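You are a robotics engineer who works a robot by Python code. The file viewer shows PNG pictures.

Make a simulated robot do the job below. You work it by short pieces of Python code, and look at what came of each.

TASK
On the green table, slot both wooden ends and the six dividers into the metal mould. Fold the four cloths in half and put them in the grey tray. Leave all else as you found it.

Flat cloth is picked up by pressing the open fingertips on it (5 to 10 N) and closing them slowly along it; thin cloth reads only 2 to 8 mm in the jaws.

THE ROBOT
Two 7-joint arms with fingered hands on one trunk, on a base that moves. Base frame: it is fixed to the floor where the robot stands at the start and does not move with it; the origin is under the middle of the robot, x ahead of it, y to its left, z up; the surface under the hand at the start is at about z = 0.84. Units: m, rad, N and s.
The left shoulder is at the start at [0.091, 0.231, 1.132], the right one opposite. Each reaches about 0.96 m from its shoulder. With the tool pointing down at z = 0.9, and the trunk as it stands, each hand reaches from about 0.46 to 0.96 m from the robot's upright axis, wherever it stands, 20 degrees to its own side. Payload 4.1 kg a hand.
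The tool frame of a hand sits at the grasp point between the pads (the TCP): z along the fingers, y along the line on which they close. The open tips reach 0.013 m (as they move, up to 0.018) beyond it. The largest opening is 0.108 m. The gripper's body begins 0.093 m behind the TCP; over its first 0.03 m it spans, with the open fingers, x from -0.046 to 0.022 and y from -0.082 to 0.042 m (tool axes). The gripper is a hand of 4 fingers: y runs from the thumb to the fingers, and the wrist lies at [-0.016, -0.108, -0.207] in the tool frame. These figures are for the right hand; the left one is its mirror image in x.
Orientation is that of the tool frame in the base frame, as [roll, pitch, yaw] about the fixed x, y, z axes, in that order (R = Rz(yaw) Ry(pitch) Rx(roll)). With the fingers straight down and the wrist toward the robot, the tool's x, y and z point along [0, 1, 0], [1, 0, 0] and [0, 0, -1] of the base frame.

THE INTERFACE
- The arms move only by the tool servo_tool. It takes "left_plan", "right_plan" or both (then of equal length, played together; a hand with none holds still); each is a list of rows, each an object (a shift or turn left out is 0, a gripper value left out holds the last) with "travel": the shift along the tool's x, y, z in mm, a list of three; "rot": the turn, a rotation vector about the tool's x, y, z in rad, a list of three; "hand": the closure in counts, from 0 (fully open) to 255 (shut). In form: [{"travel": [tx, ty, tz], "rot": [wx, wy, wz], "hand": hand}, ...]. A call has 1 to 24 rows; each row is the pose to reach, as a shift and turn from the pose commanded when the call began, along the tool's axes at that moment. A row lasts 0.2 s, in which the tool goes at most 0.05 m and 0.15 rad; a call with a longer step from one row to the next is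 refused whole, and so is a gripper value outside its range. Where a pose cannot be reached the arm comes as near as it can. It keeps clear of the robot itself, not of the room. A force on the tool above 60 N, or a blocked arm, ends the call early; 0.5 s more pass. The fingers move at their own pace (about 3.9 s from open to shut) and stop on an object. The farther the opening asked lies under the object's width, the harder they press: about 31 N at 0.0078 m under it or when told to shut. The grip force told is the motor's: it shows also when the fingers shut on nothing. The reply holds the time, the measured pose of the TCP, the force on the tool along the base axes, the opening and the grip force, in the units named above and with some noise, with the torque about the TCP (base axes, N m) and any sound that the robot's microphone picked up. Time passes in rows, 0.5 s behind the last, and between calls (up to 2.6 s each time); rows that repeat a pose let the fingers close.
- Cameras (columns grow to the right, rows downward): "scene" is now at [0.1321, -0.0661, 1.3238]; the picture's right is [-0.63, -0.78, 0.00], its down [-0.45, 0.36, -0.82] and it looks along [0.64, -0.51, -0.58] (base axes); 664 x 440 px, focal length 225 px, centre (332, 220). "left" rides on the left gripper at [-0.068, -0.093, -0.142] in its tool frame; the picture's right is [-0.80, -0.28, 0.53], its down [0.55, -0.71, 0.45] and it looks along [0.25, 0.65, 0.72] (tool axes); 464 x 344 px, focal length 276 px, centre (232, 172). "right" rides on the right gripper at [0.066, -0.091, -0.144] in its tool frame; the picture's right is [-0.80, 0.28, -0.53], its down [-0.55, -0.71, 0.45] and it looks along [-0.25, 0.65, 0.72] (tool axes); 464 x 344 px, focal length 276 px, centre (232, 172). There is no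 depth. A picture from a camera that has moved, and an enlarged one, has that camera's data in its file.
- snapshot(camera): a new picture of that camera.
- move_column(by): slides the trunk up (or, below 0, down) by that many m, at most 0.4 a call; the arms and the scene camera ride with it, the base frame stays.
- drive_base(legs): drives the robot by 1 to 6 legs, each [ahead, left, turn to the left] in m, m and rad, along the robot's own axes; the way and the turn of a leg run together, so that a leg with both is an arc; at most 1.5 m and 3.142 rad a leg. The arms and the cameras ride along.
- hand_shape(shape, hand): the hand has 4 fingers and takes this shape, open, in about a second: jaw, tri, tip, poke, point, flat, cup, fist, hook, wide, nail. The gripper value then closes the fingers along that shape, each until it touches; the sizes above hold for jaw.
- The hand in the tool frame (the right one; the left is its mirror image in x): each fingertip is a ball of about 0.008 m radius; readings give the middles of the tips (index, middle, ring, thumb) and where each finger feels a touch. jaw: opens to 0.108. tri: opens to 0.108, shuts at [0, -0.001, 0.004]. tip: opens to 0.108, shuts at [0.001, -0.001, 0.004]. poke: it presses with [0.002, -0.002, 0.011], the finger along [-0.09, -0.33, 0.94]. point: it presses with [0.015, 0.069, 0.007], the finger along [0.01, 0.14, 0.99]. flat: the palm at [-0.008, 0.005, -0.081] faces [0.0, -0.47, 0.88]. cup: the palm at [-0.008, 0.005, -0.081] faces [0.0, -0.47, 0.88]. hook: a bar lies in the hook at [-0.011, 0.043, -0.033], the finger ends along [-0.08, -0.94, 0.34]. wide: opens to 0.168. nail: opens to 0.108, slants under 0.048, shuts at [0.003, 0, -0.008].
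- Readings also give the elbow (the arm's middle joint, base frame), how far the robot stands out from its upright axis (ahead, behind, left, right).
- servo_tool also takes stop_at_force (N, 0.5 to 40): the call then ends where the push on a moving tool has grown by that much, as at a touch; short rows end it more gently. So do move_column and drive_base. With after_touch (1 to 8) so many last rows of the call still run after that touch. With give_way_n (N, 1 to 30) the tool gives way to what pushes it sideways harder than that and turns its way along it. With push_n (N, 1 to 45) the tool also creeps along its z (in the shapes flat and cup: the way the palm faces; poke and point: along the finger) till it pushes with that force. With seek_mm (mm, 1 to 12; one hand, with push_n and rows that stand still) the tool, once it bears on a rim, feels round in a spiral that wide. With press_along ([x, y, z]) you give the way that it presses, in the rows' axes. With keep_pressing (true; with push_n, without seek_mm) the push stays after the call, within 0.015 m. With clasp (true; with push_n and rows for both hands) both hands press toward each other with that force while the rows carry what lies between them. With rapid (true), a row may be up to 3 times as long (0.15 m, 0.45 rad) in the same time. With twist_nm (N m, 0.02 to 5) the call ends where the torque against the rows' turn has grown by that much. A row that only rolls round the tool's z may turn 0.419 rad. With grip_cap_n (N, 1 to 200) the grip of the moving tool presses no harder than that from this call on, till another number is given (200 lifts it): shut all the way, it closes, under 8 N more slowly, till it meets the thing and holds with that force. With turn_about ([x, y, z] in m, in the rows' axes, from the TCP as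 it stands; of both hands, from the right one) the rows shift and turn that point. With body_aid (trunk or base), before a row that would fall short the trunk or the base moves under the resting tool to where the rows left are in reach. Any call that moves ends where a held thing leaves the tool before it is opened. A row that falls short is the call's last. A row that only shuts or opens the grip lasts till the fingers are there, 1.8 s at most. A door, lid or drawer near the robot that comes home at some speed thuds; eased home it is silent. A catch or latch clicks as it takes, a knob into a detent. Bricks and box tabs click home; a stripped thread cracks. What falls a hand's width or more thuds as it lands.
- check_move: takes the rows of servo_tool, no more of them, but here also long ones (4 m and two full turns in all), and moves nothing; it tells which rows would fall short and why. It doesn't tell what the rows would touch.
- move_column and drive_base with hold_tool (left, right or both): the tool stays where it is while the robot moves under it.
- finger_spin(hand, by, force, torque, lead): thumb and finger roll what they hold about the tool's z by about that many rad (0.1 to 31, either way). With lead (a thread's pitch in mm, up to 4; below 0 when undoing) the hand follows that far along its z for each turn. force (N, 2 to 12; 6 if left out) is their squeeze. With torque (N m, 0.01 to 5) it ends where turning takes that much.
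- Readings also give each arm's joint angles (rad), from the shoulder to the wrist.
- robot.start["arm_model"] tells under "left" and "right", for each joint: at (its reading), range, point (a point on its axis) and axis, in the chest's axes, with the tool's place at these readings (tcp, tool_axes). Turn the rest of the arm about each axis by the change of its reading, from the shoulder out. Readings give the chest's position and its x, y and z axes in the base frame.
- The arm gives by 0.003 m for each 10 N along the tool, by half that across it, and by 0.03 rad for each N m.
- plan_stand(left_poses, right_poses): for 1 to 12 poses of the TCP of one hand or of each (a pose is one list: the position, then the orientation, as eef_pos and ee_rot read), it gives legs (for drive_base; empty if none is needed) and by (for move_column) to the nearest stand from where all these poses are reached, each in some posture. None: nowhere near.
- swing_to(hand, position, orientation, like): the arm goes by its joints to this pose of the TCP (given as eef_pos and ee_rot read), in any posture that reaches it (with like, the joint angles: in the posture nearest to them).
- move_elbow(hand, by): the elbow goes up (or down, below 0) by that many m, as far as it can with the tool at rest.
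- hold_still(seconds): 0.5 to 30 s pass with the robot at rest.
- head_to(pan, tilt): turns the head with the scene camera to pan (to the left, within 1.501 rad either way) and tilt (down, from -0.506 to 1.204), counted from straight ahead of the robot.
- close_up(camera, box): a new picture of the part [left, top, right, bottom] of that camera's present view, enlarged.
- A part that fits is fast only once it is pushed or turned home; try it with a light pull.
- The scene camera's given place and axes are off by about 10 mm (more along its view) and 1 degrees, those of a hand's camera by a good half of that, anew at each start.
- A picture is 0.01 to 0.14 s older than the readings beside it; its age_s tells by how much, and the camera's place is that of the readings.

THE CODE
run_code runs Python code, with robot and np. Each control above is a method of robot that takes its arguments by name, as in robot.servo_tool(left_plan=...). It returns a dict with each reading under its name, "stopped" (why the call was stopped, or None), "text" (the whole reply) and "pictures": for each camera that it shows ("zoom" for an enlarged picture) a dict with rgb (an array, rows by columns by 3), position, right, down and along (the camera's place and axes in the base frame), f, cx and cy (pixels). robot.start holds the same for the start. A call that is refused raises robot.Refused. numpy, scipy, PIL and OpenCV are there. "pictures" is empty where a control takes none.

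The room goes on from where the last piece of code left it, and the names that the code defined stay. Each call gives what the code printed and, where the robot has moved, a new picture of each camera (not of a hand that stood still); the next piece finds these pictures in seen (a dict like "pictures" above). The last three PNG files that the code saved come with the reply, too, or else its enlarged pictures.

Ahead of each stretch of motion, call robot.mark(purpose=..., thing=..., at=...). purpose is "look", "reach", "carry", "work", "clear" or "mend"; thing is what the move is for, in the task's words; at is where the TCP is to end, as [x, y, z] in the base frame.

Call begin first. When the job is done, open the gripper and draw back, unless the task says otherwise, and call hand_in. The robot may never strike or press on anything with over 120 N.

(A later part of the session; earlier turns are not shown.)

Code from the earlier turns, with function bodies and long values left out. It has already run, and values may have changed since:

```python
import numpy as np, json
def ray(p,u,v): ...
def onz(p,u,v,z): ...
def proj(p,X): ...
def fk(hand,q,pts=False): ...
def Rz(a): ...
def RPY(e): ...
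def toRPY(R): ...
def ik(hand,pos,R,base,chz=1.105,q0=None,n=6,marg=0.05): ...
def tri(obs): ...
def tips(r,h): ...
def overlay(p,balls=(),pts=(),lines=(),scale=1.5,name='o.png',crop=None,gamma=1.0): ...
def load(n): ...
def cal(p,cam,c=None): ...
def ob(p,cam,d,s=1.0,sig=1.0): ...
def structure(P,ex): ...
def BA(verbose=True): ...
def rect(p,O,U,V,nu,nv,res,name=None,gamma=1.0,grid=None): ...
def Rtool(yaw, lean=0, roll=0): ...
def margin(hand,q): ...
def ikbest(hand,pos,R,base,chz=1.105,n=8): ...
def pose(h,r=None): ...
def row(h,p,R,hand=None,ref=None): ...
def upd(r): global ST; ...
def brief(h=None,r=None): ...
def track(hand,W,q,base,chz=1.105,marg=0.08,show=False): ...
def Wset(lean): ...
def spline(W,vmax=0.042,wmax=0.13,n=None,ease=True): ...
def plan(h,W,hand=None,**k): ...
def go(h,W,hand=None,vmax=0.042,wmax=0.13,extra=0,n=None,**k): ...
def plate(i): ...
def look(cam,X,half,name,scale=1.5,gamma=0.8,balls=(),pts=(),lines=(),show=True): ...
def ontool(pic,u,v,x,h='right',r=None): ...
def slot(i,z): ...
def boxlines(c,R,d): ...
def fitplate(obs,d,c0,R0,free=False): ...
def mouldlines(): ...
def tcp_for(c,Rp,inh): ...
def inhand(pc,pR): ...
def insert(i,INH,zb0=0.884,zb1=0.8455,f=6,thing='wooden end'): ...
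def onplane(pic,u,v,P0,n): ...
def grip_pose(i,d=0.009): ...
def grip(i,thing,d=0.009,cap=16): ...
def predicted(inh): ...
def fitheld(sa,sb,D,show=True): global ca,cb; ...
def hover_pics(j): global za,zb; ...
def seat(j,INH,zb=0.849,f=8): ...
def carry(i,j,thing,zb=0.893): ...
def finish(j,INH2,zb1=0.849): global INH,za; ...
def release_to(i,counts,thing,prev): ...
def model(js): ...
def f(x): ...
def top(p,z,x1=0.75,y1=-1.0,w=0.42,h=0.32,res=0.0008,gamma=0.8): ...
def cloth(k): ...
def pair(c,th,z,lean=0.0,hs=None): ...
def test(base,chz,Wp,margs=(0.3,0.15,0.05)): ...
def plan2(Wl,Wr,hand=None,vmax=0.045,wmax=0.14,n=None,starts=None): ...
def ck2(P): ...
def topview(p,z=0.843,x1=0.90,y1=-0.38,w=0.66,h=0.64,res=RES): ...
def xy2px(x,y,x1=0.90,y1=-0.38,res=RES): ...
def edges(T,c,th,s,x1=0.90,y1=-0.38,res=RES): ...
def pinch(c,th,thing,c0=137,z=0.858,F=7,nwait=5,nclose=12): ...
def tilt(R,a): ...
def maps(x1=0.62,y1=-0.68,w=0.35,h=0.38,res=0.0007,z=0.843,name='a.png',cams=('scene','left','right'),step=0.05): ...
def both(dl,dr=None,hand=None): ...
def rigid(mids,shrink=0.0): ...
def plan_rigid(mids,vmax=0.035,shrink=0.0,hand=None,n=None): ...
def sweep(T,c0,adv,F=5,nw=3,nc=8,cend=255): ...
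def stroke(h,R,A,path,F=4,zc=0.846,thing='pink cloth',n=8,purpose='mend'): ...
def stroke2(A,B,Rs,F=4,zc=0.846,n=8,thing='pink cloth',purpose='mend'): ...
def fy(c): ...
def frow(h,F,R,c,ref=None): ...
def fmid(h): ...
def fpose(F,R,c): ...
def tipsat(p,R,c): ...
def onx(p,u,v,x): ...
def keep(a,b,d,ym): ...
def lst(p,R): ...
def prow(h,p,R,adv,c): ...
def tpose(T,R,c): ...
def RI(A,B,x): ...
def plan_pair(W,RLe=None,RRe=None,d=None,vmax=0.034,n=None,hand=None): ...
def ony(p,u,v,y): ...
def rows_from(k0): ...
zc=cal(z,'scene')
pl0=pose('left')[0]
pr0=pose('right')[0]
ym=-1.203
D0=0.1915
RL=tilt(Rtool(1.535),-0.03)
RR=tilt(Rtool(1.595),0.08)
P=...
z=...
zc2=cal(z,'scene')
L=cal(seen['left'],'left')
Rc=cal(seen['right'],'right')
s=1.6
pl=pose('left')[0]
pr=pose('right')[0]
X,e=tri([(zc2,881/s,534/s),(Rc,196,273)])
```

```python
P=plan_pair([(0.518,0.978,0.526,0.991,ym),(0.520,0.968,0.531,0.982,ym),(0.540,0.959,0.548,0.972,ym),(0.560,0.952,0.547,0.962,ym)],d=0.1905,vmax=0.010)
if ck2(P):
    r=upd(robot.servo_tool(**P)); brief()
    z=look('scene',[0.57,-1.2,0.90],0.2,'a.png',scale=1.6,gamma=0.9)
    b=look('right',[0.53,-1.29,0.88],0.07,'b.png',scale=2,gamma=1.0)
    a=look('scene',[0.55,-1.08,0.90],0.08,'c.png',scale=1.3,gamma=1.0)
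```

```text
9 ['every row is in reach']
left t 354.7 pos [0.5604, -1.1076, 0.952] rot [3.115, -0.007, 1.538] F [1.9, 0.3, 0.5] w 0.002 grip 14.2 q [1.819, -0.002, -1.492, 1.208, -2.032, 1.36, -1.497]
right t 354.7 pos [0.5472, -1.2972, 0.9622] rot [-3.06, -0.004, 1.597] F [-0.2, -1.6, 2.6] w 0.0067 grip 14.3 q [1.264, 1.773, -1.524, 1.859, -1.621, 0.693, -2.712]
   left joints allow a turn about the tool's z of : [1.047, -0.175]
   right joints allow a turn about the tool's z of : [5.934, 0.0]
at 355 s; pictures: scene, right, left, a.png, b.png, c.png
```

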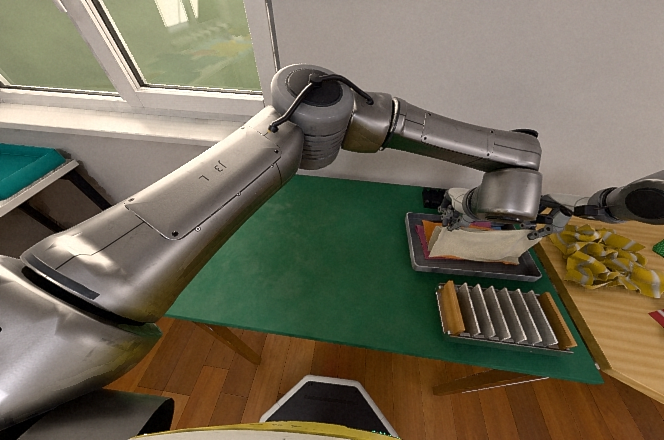

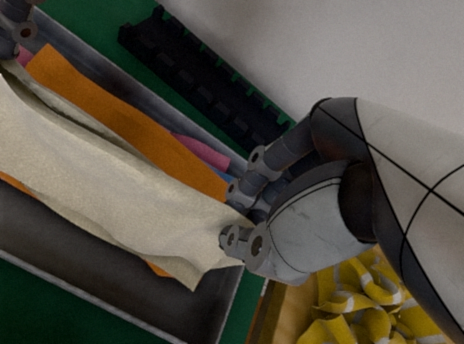

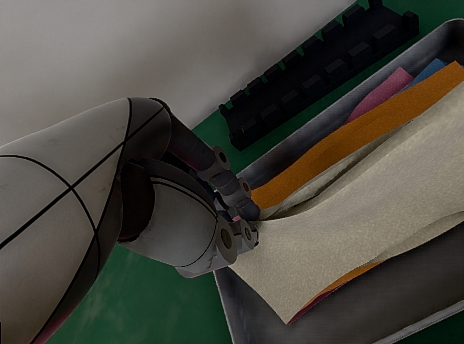

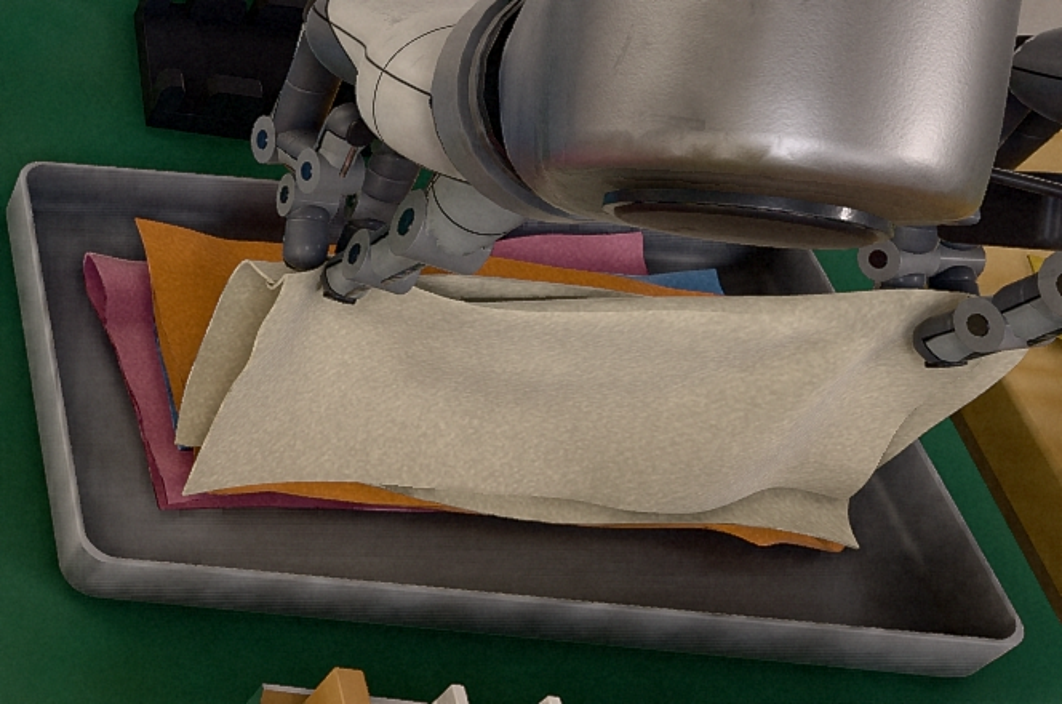

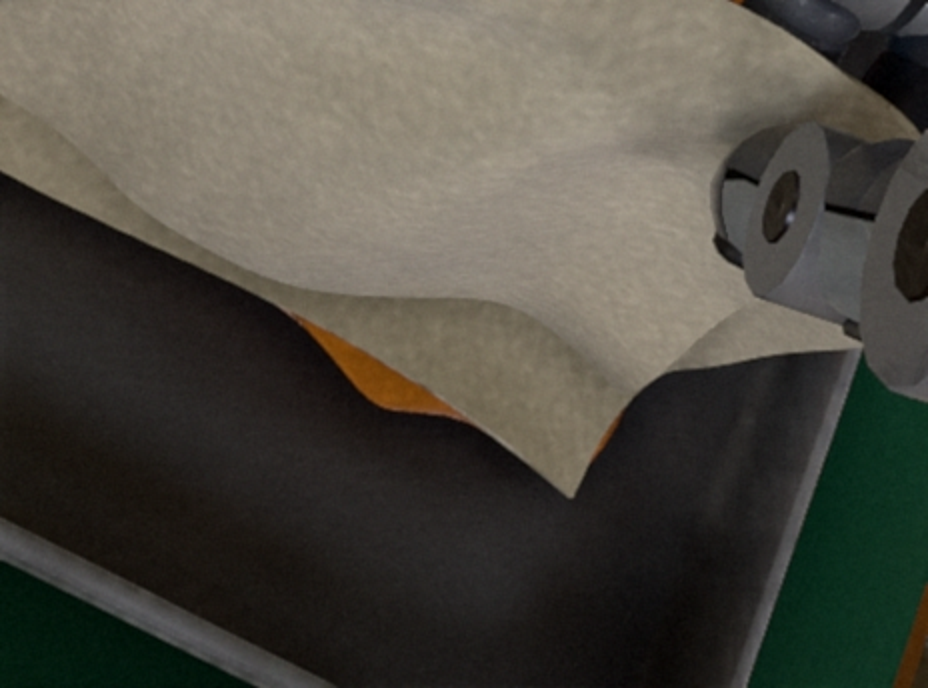

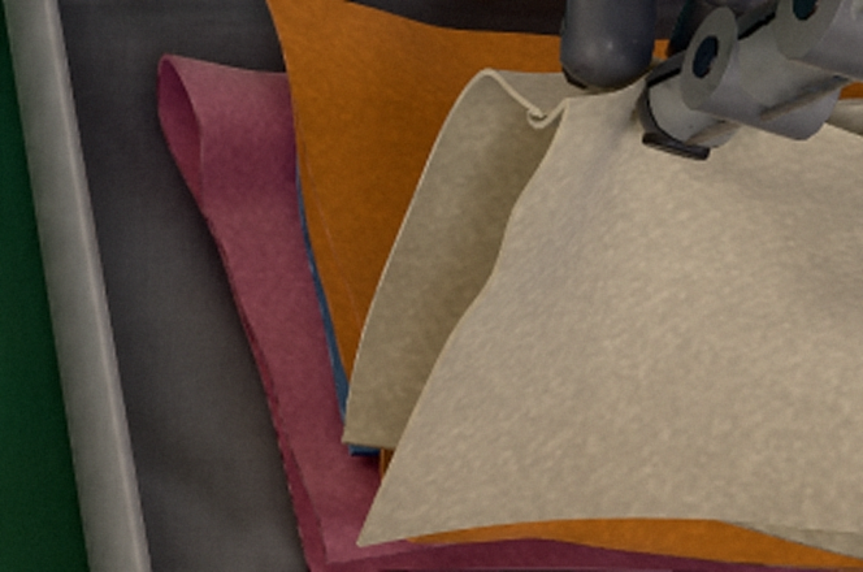

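```python
P=plan_pair([(0.562,0.951,0.536,0.967,ym),(0.566,0.949,0.526,0.965,ym),(0.572,0.945,0.529,0.957,ym),(0.588,0.935,0.551,0.944,ym),(0.614,0.914,0.585,0.919,ym),(0.635,0.895,0.614,0.896,ym)],d=0.1895,vmax=0.011)
if ck2(P):
    robot.mark(purpose='carry',thing='cream cloth',at=[0.614,-1.297,0.896])
    r=upd(robot.servo_tool(**P)); brief()
    z=look('scene',[0.58,-1.2,0.88],0.2,'a.png',scale=1.6,gamma=0.9)
    maps(0.70,-1.01,.37,.24,.0008,z=.866,name='b.png',step=0.02)
    a=look('scene',[0.60,-1.08,0.88],0.09,'c.png',scale=1.3,gamma=1.0)
```

```text
14 ['every row is in reach']
left t 358.1 pos [0.6346, -1.1095, 0.895] rot [3.115, -0.007, 1.536] F [1.2, 0.1, -0.8] w 0.0023 grip 13.6 q [1.705, -0.077, -1.541, 0.906, -2.068, 1.196, -1.682]
right t 358.1 pos [0.6145, -1.2972, 0.8959] rot [-3.058, -0.004, 1.597] F [-3.2, -0.9, 1.3] w 0.0067 grip 14.3 q [1.215, 1.553, -1.571, 1.621, -1.635, 0.602, -2.733]
   left joints allow a turn about the tool's z of : [0.873, -0.175]
   right joints allow a turn about the tool's z of : [5.934, 0.0]
at 358 s; pictures: scene, right, left, a.png, b.png, c.png
```

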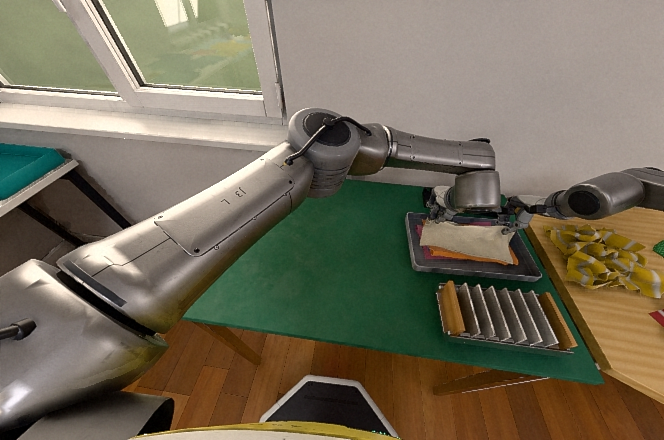

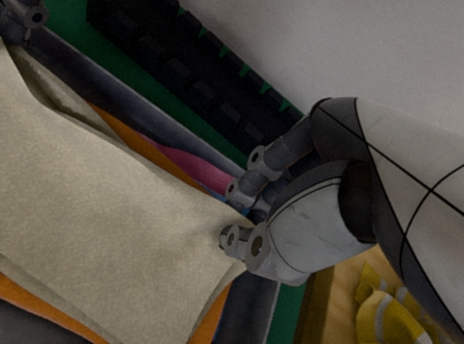

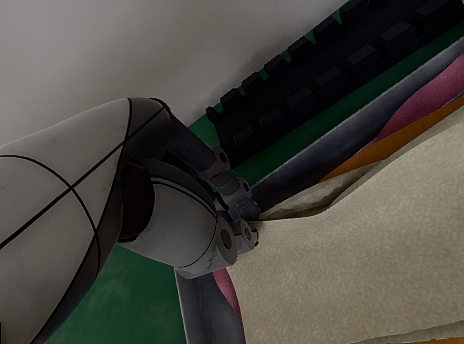

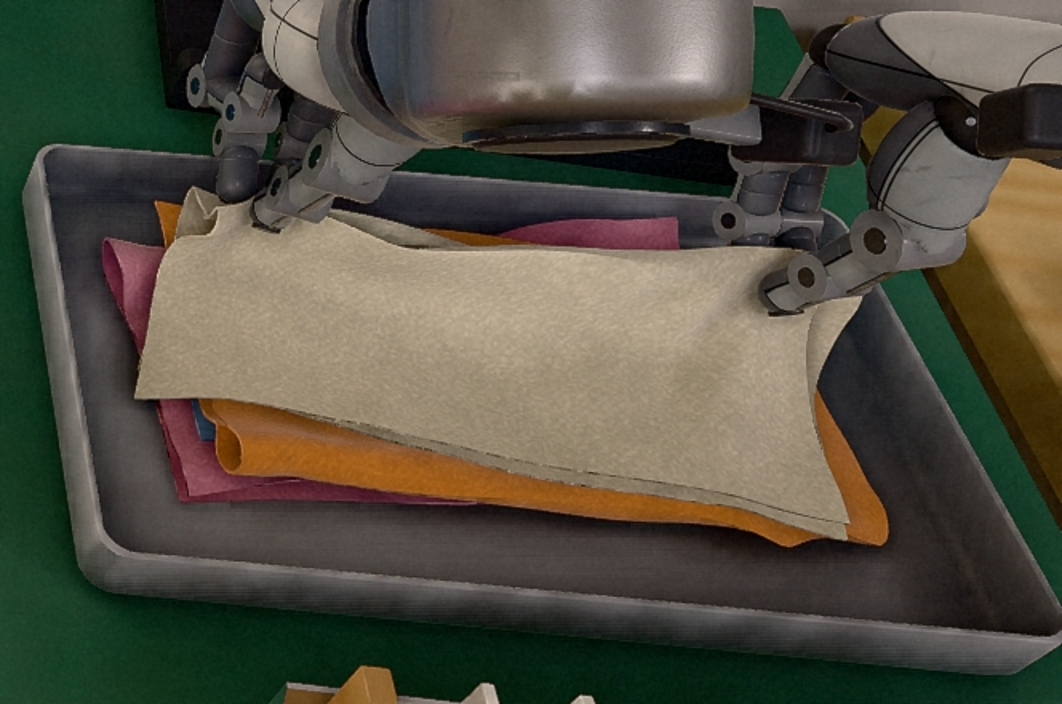

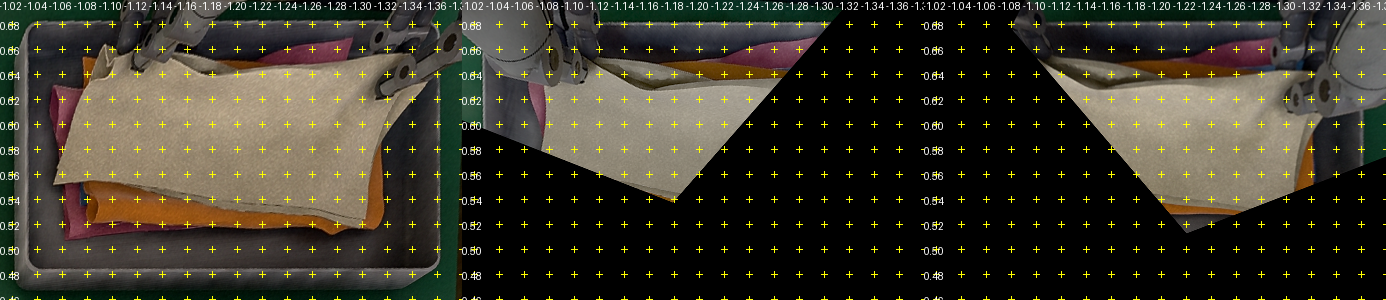

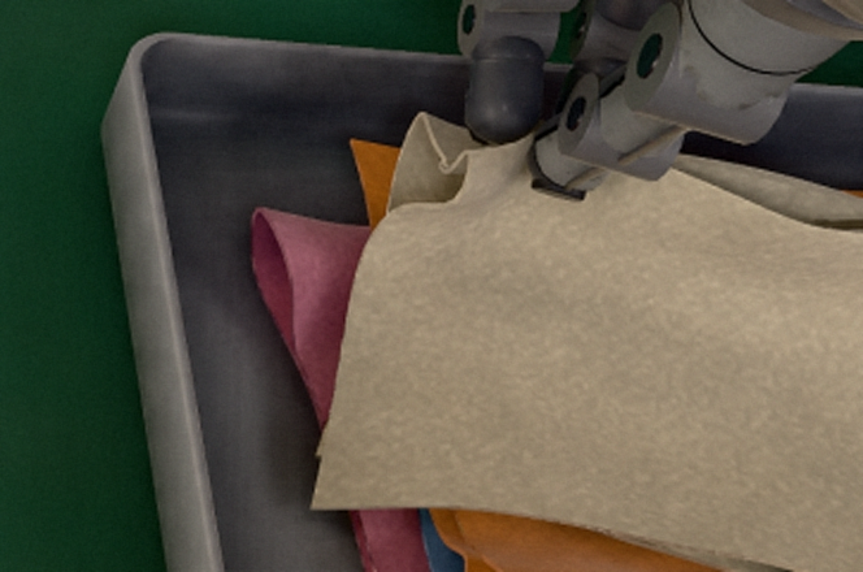

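```python
pl,Rl=pose('left'); pr,Rr=pose('right')
DL=np.array([(0.002,0,-0.001,235),(0.005,0,-0.003,215),(0.008,0,-0.004,200),(0.009,0,-0.003,192),(0.009,0,0.004,188),(0.008,0.002,0.02,175),(0.004,0.01,0.045,150),(-0.002,0.03,0.075,125),(-0.008,0.055,0.095,105)])
DR=np.array([(0.004,0,-0.001,232),(0.010,0,-0.003,208),(0.017,0,-0.005,188),(0.022,0,-0.004,175),(0.023,0,0.004,170),(0.022,0.002,0.02,160),(0.018,0.01,0.045,145),(0.012,0.03,0.075,125),(0.006,0.055,0.095,105)])
P=dict(left_plan=[row('left',pl+d[:3],Rl,d[3]) for d in DL],right_plan=[row('right',pr+d[:3],Rr,d[3]) for d in DR])
if ck2(P):
    robot.mark(purpose='clear',thing='cream cloth',at=list(pr+DR[-1,:3]))
    r=upd(robot.servo_tool(**P)); brief()
    z=look('scene',[0.59,-1.2,0.87],0.2,'a.png',scale=1.7,gamma=0.9)
    maps(0.70,-1.01,.37,.24,.0008,z=.868,name='b.png',step=0.02)
```

```text
9 ['every row is in reach']
left t 360.4 pos [0.6273, -1.0535, 0.9901] rot [3.112, -0.003, 1.536] F [3.5, 1.4, -1.4] w 0.0534 grip 0.0 q [1.822, 0.159, -1.492, 1.213, -1.983, 1.297, -1.644]
right t 360.4 pos [0.6202, -1.2415, 0.992] rot [-3.059, 0.0, 1.597] F [-1.3, -1.9, 1.1] w 0.0516 grip 0.1 q [1.374, 1.571, -1.475, 1.733, -1.653, 0.848, -2.611]
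   left joints allow a turn about the tool's z of : [0.873, -0.698]
   right joints allow a turn about the tool's z of : [5.934, -0.175]
at 360 s; pictures: scene, right, left, a.png, b.png
```

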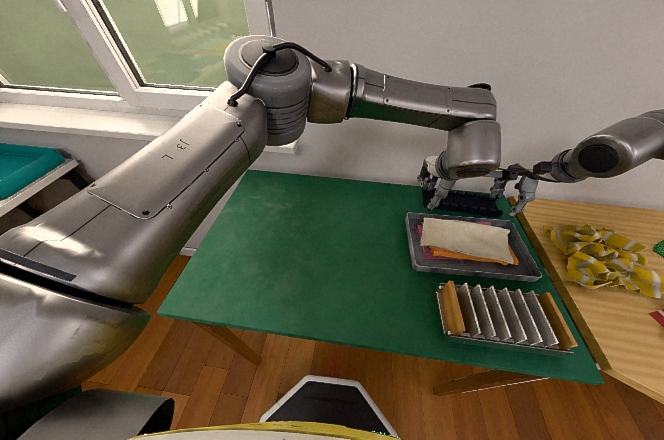

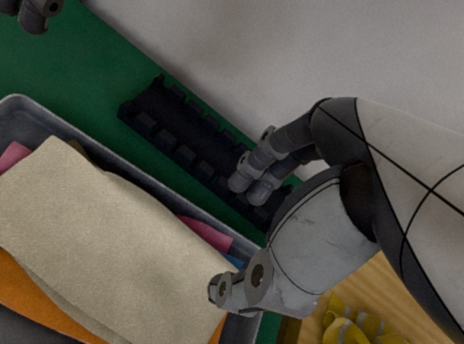

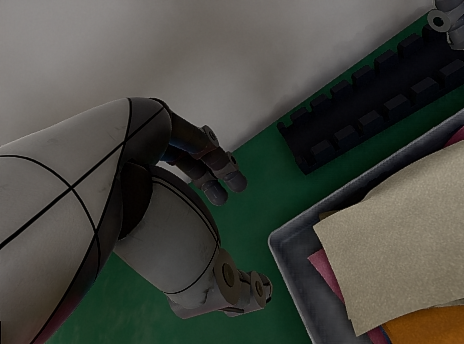

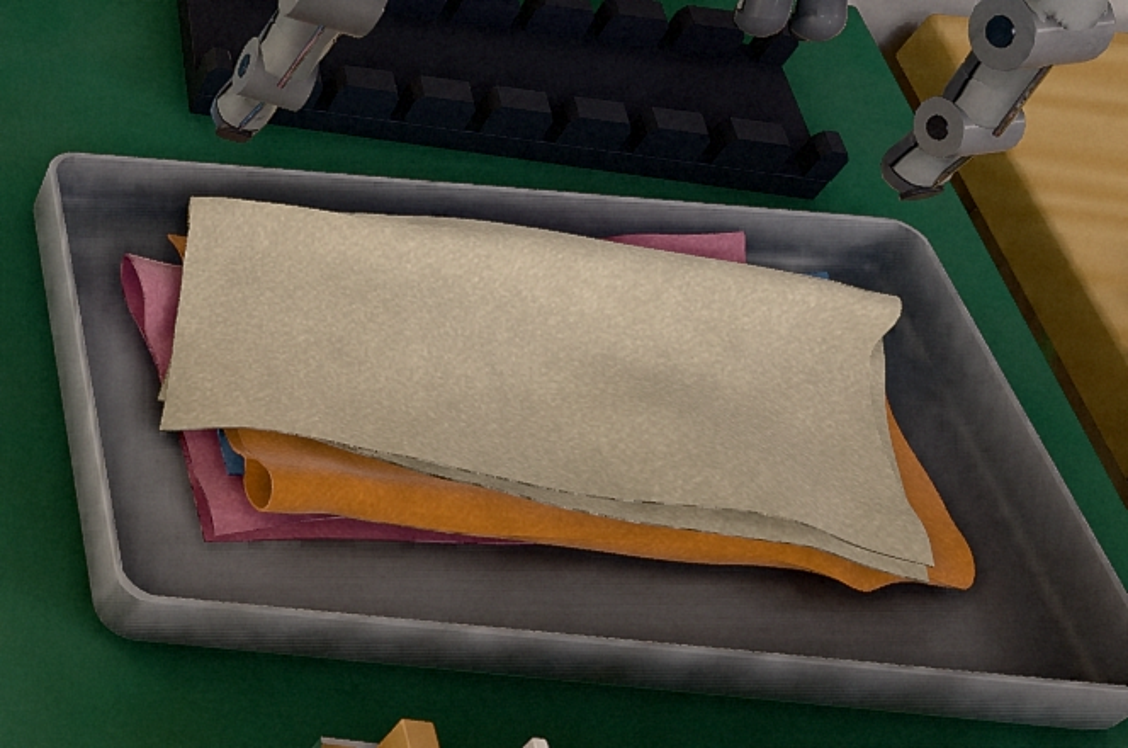

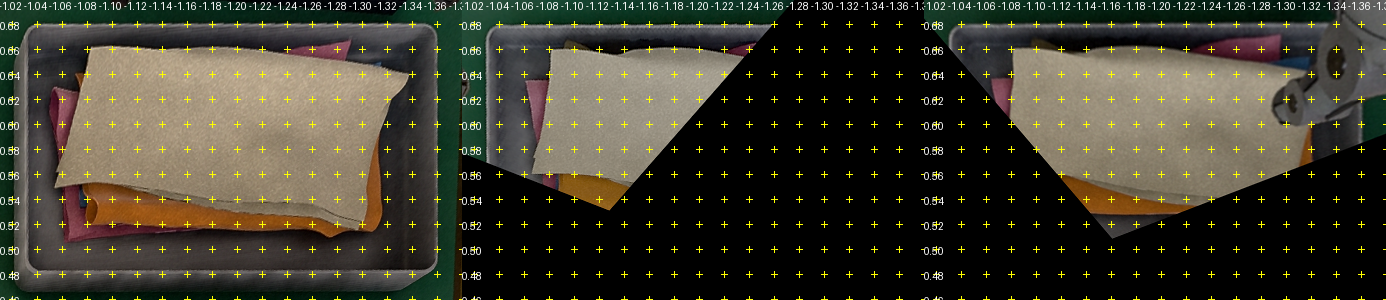

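```python
a=look('right',[0.65,-1.12,0.87],0.08,'a.png',scale=2,gamma=0.7)
b=look('left',[0.63,-1.11,0.87],0.08,'b.png',scale=2,gamma=0.6)
c=look('scene',[0.37,-1.2,0.89],0.17,'c.png',scale=1.7,lines=model(range(8)))
```

```text
at 360 s; pictures: a.png, b.png, c.png
```

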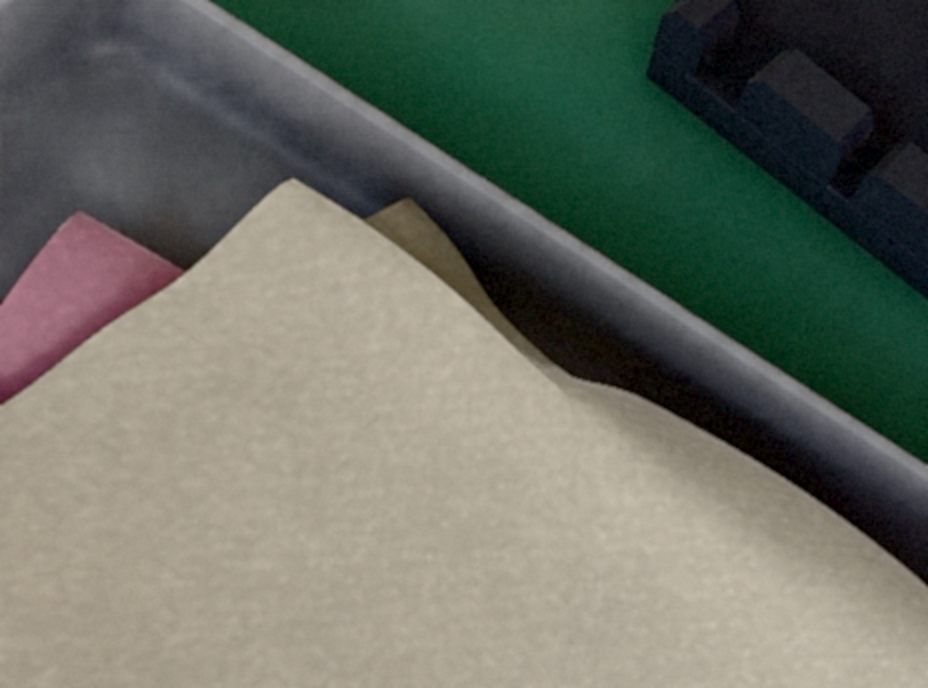

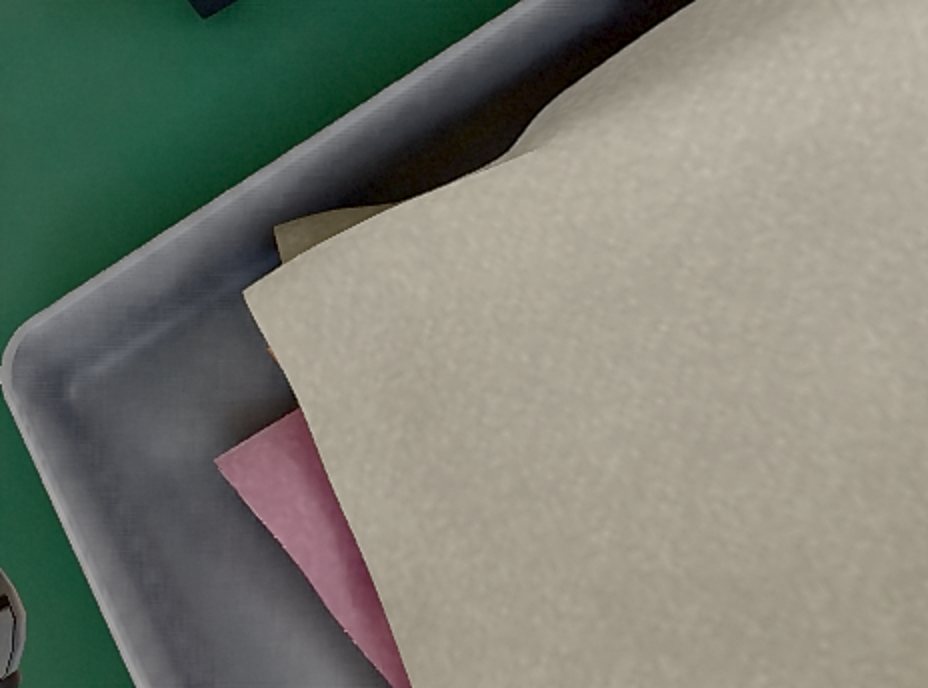

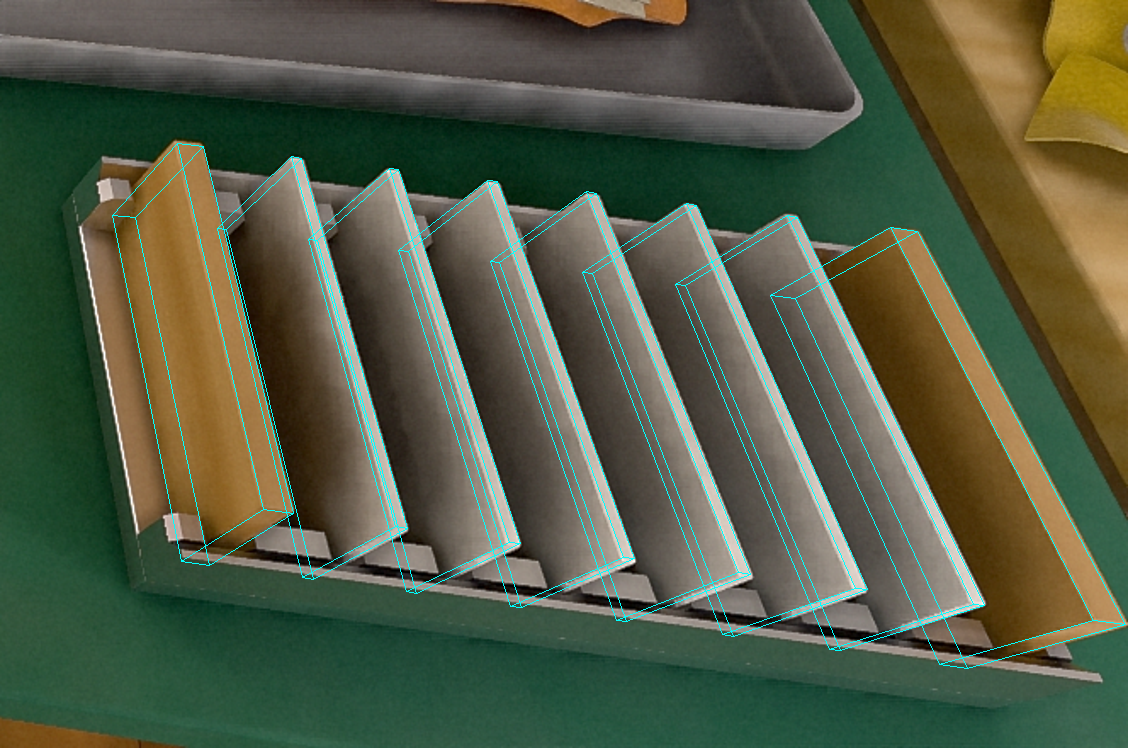

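```python
zc=cal(z,'scene'); L=cal(seen['left'],'left'); Rc=cal(seen['right'],'right')
print(tri([(zc,190/1.7,198/1.7),(L,314,226),(Rc,51,135)]))
pl,Rl=pose('left'); pr,Rr=pose('right')
P=plan2([(np.array([0.58,-0.88,1.04]),Rl),(np.array([0.52,-0.70,1.06]),Rl)],[(np.array([0.58,-1.10,1.04]),Rr),(np.array([0.52,-0.96,1.06]),Rr)],hand=0,vmax=0.042)
if ck2(P):
    robot.mark(purpose='clear',thing='grey tray',at=[0.52,-0.96,1.06])
    r=upd(robot.servo_tool(**P)); brief()
    z=look('scene',[0.52,-1.2,0.87],0.28,'a.png',scale=1.7,gamma=0.9)
```

```text
(array([ 0.6596, -1.082 ,  0.8695]), [np.float64(0.0007), np.float64(0.0013), np.float64(0.0007)])
10 ['every row is in reach']
left t 363.1 pos [0.5198, -0.6997, 1.0606] rot [3.115, -0.005, 1.536] F [0.1, 1.7, -0.8] w 0.1058 grip 0.0 q [1.787, 1.171, -1.475, 2.251, -1.936, 1.304, -1.618]
right t 363.1 pos [0.5206, -0.96, 1.0597] rot [-3.059, -0.002, 1.597] F [-1.7, 0.3, 0.8] w 0.1047 grip 0.1 q [1.73, 1.122, -1.405, 2.155, -1.827, 1.344, -1.7]
   left joints allow a turn about the tool's z of : [0.873, -5.236]
   right joints allow a turn about the tool's z of : [5.411, -0.873]
at 363 s; pictures: scene, right, left, a.png
```

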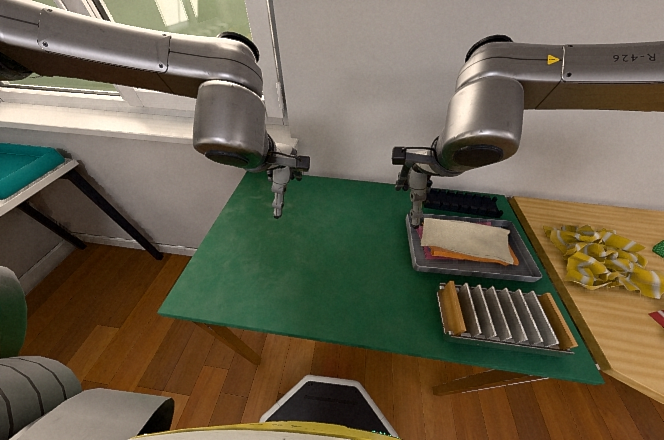

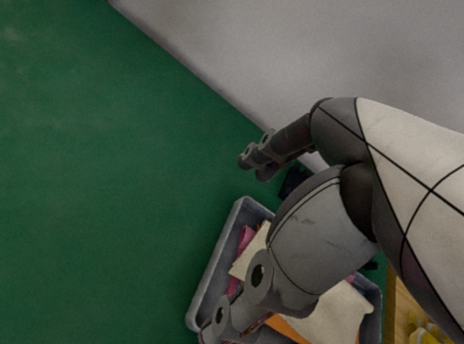

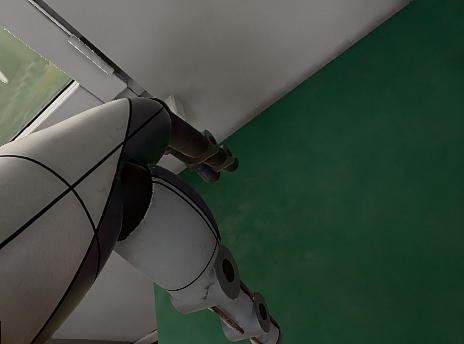

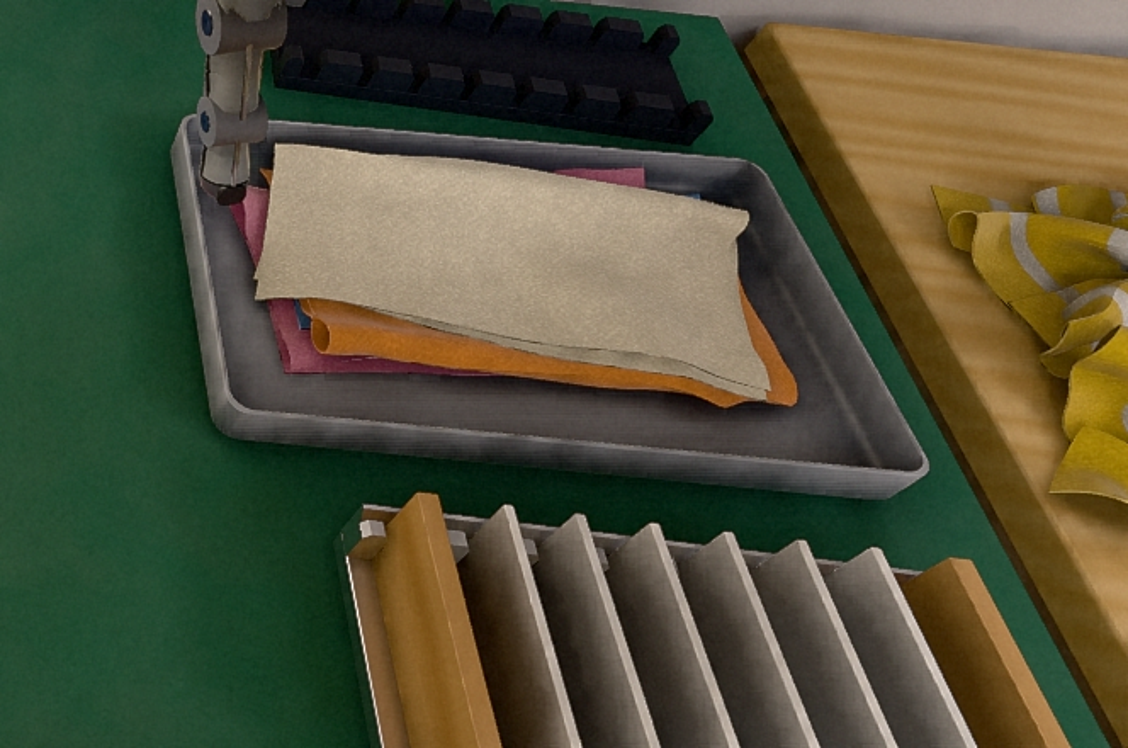

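Request:
hand_in()

```text
Handed in.
```

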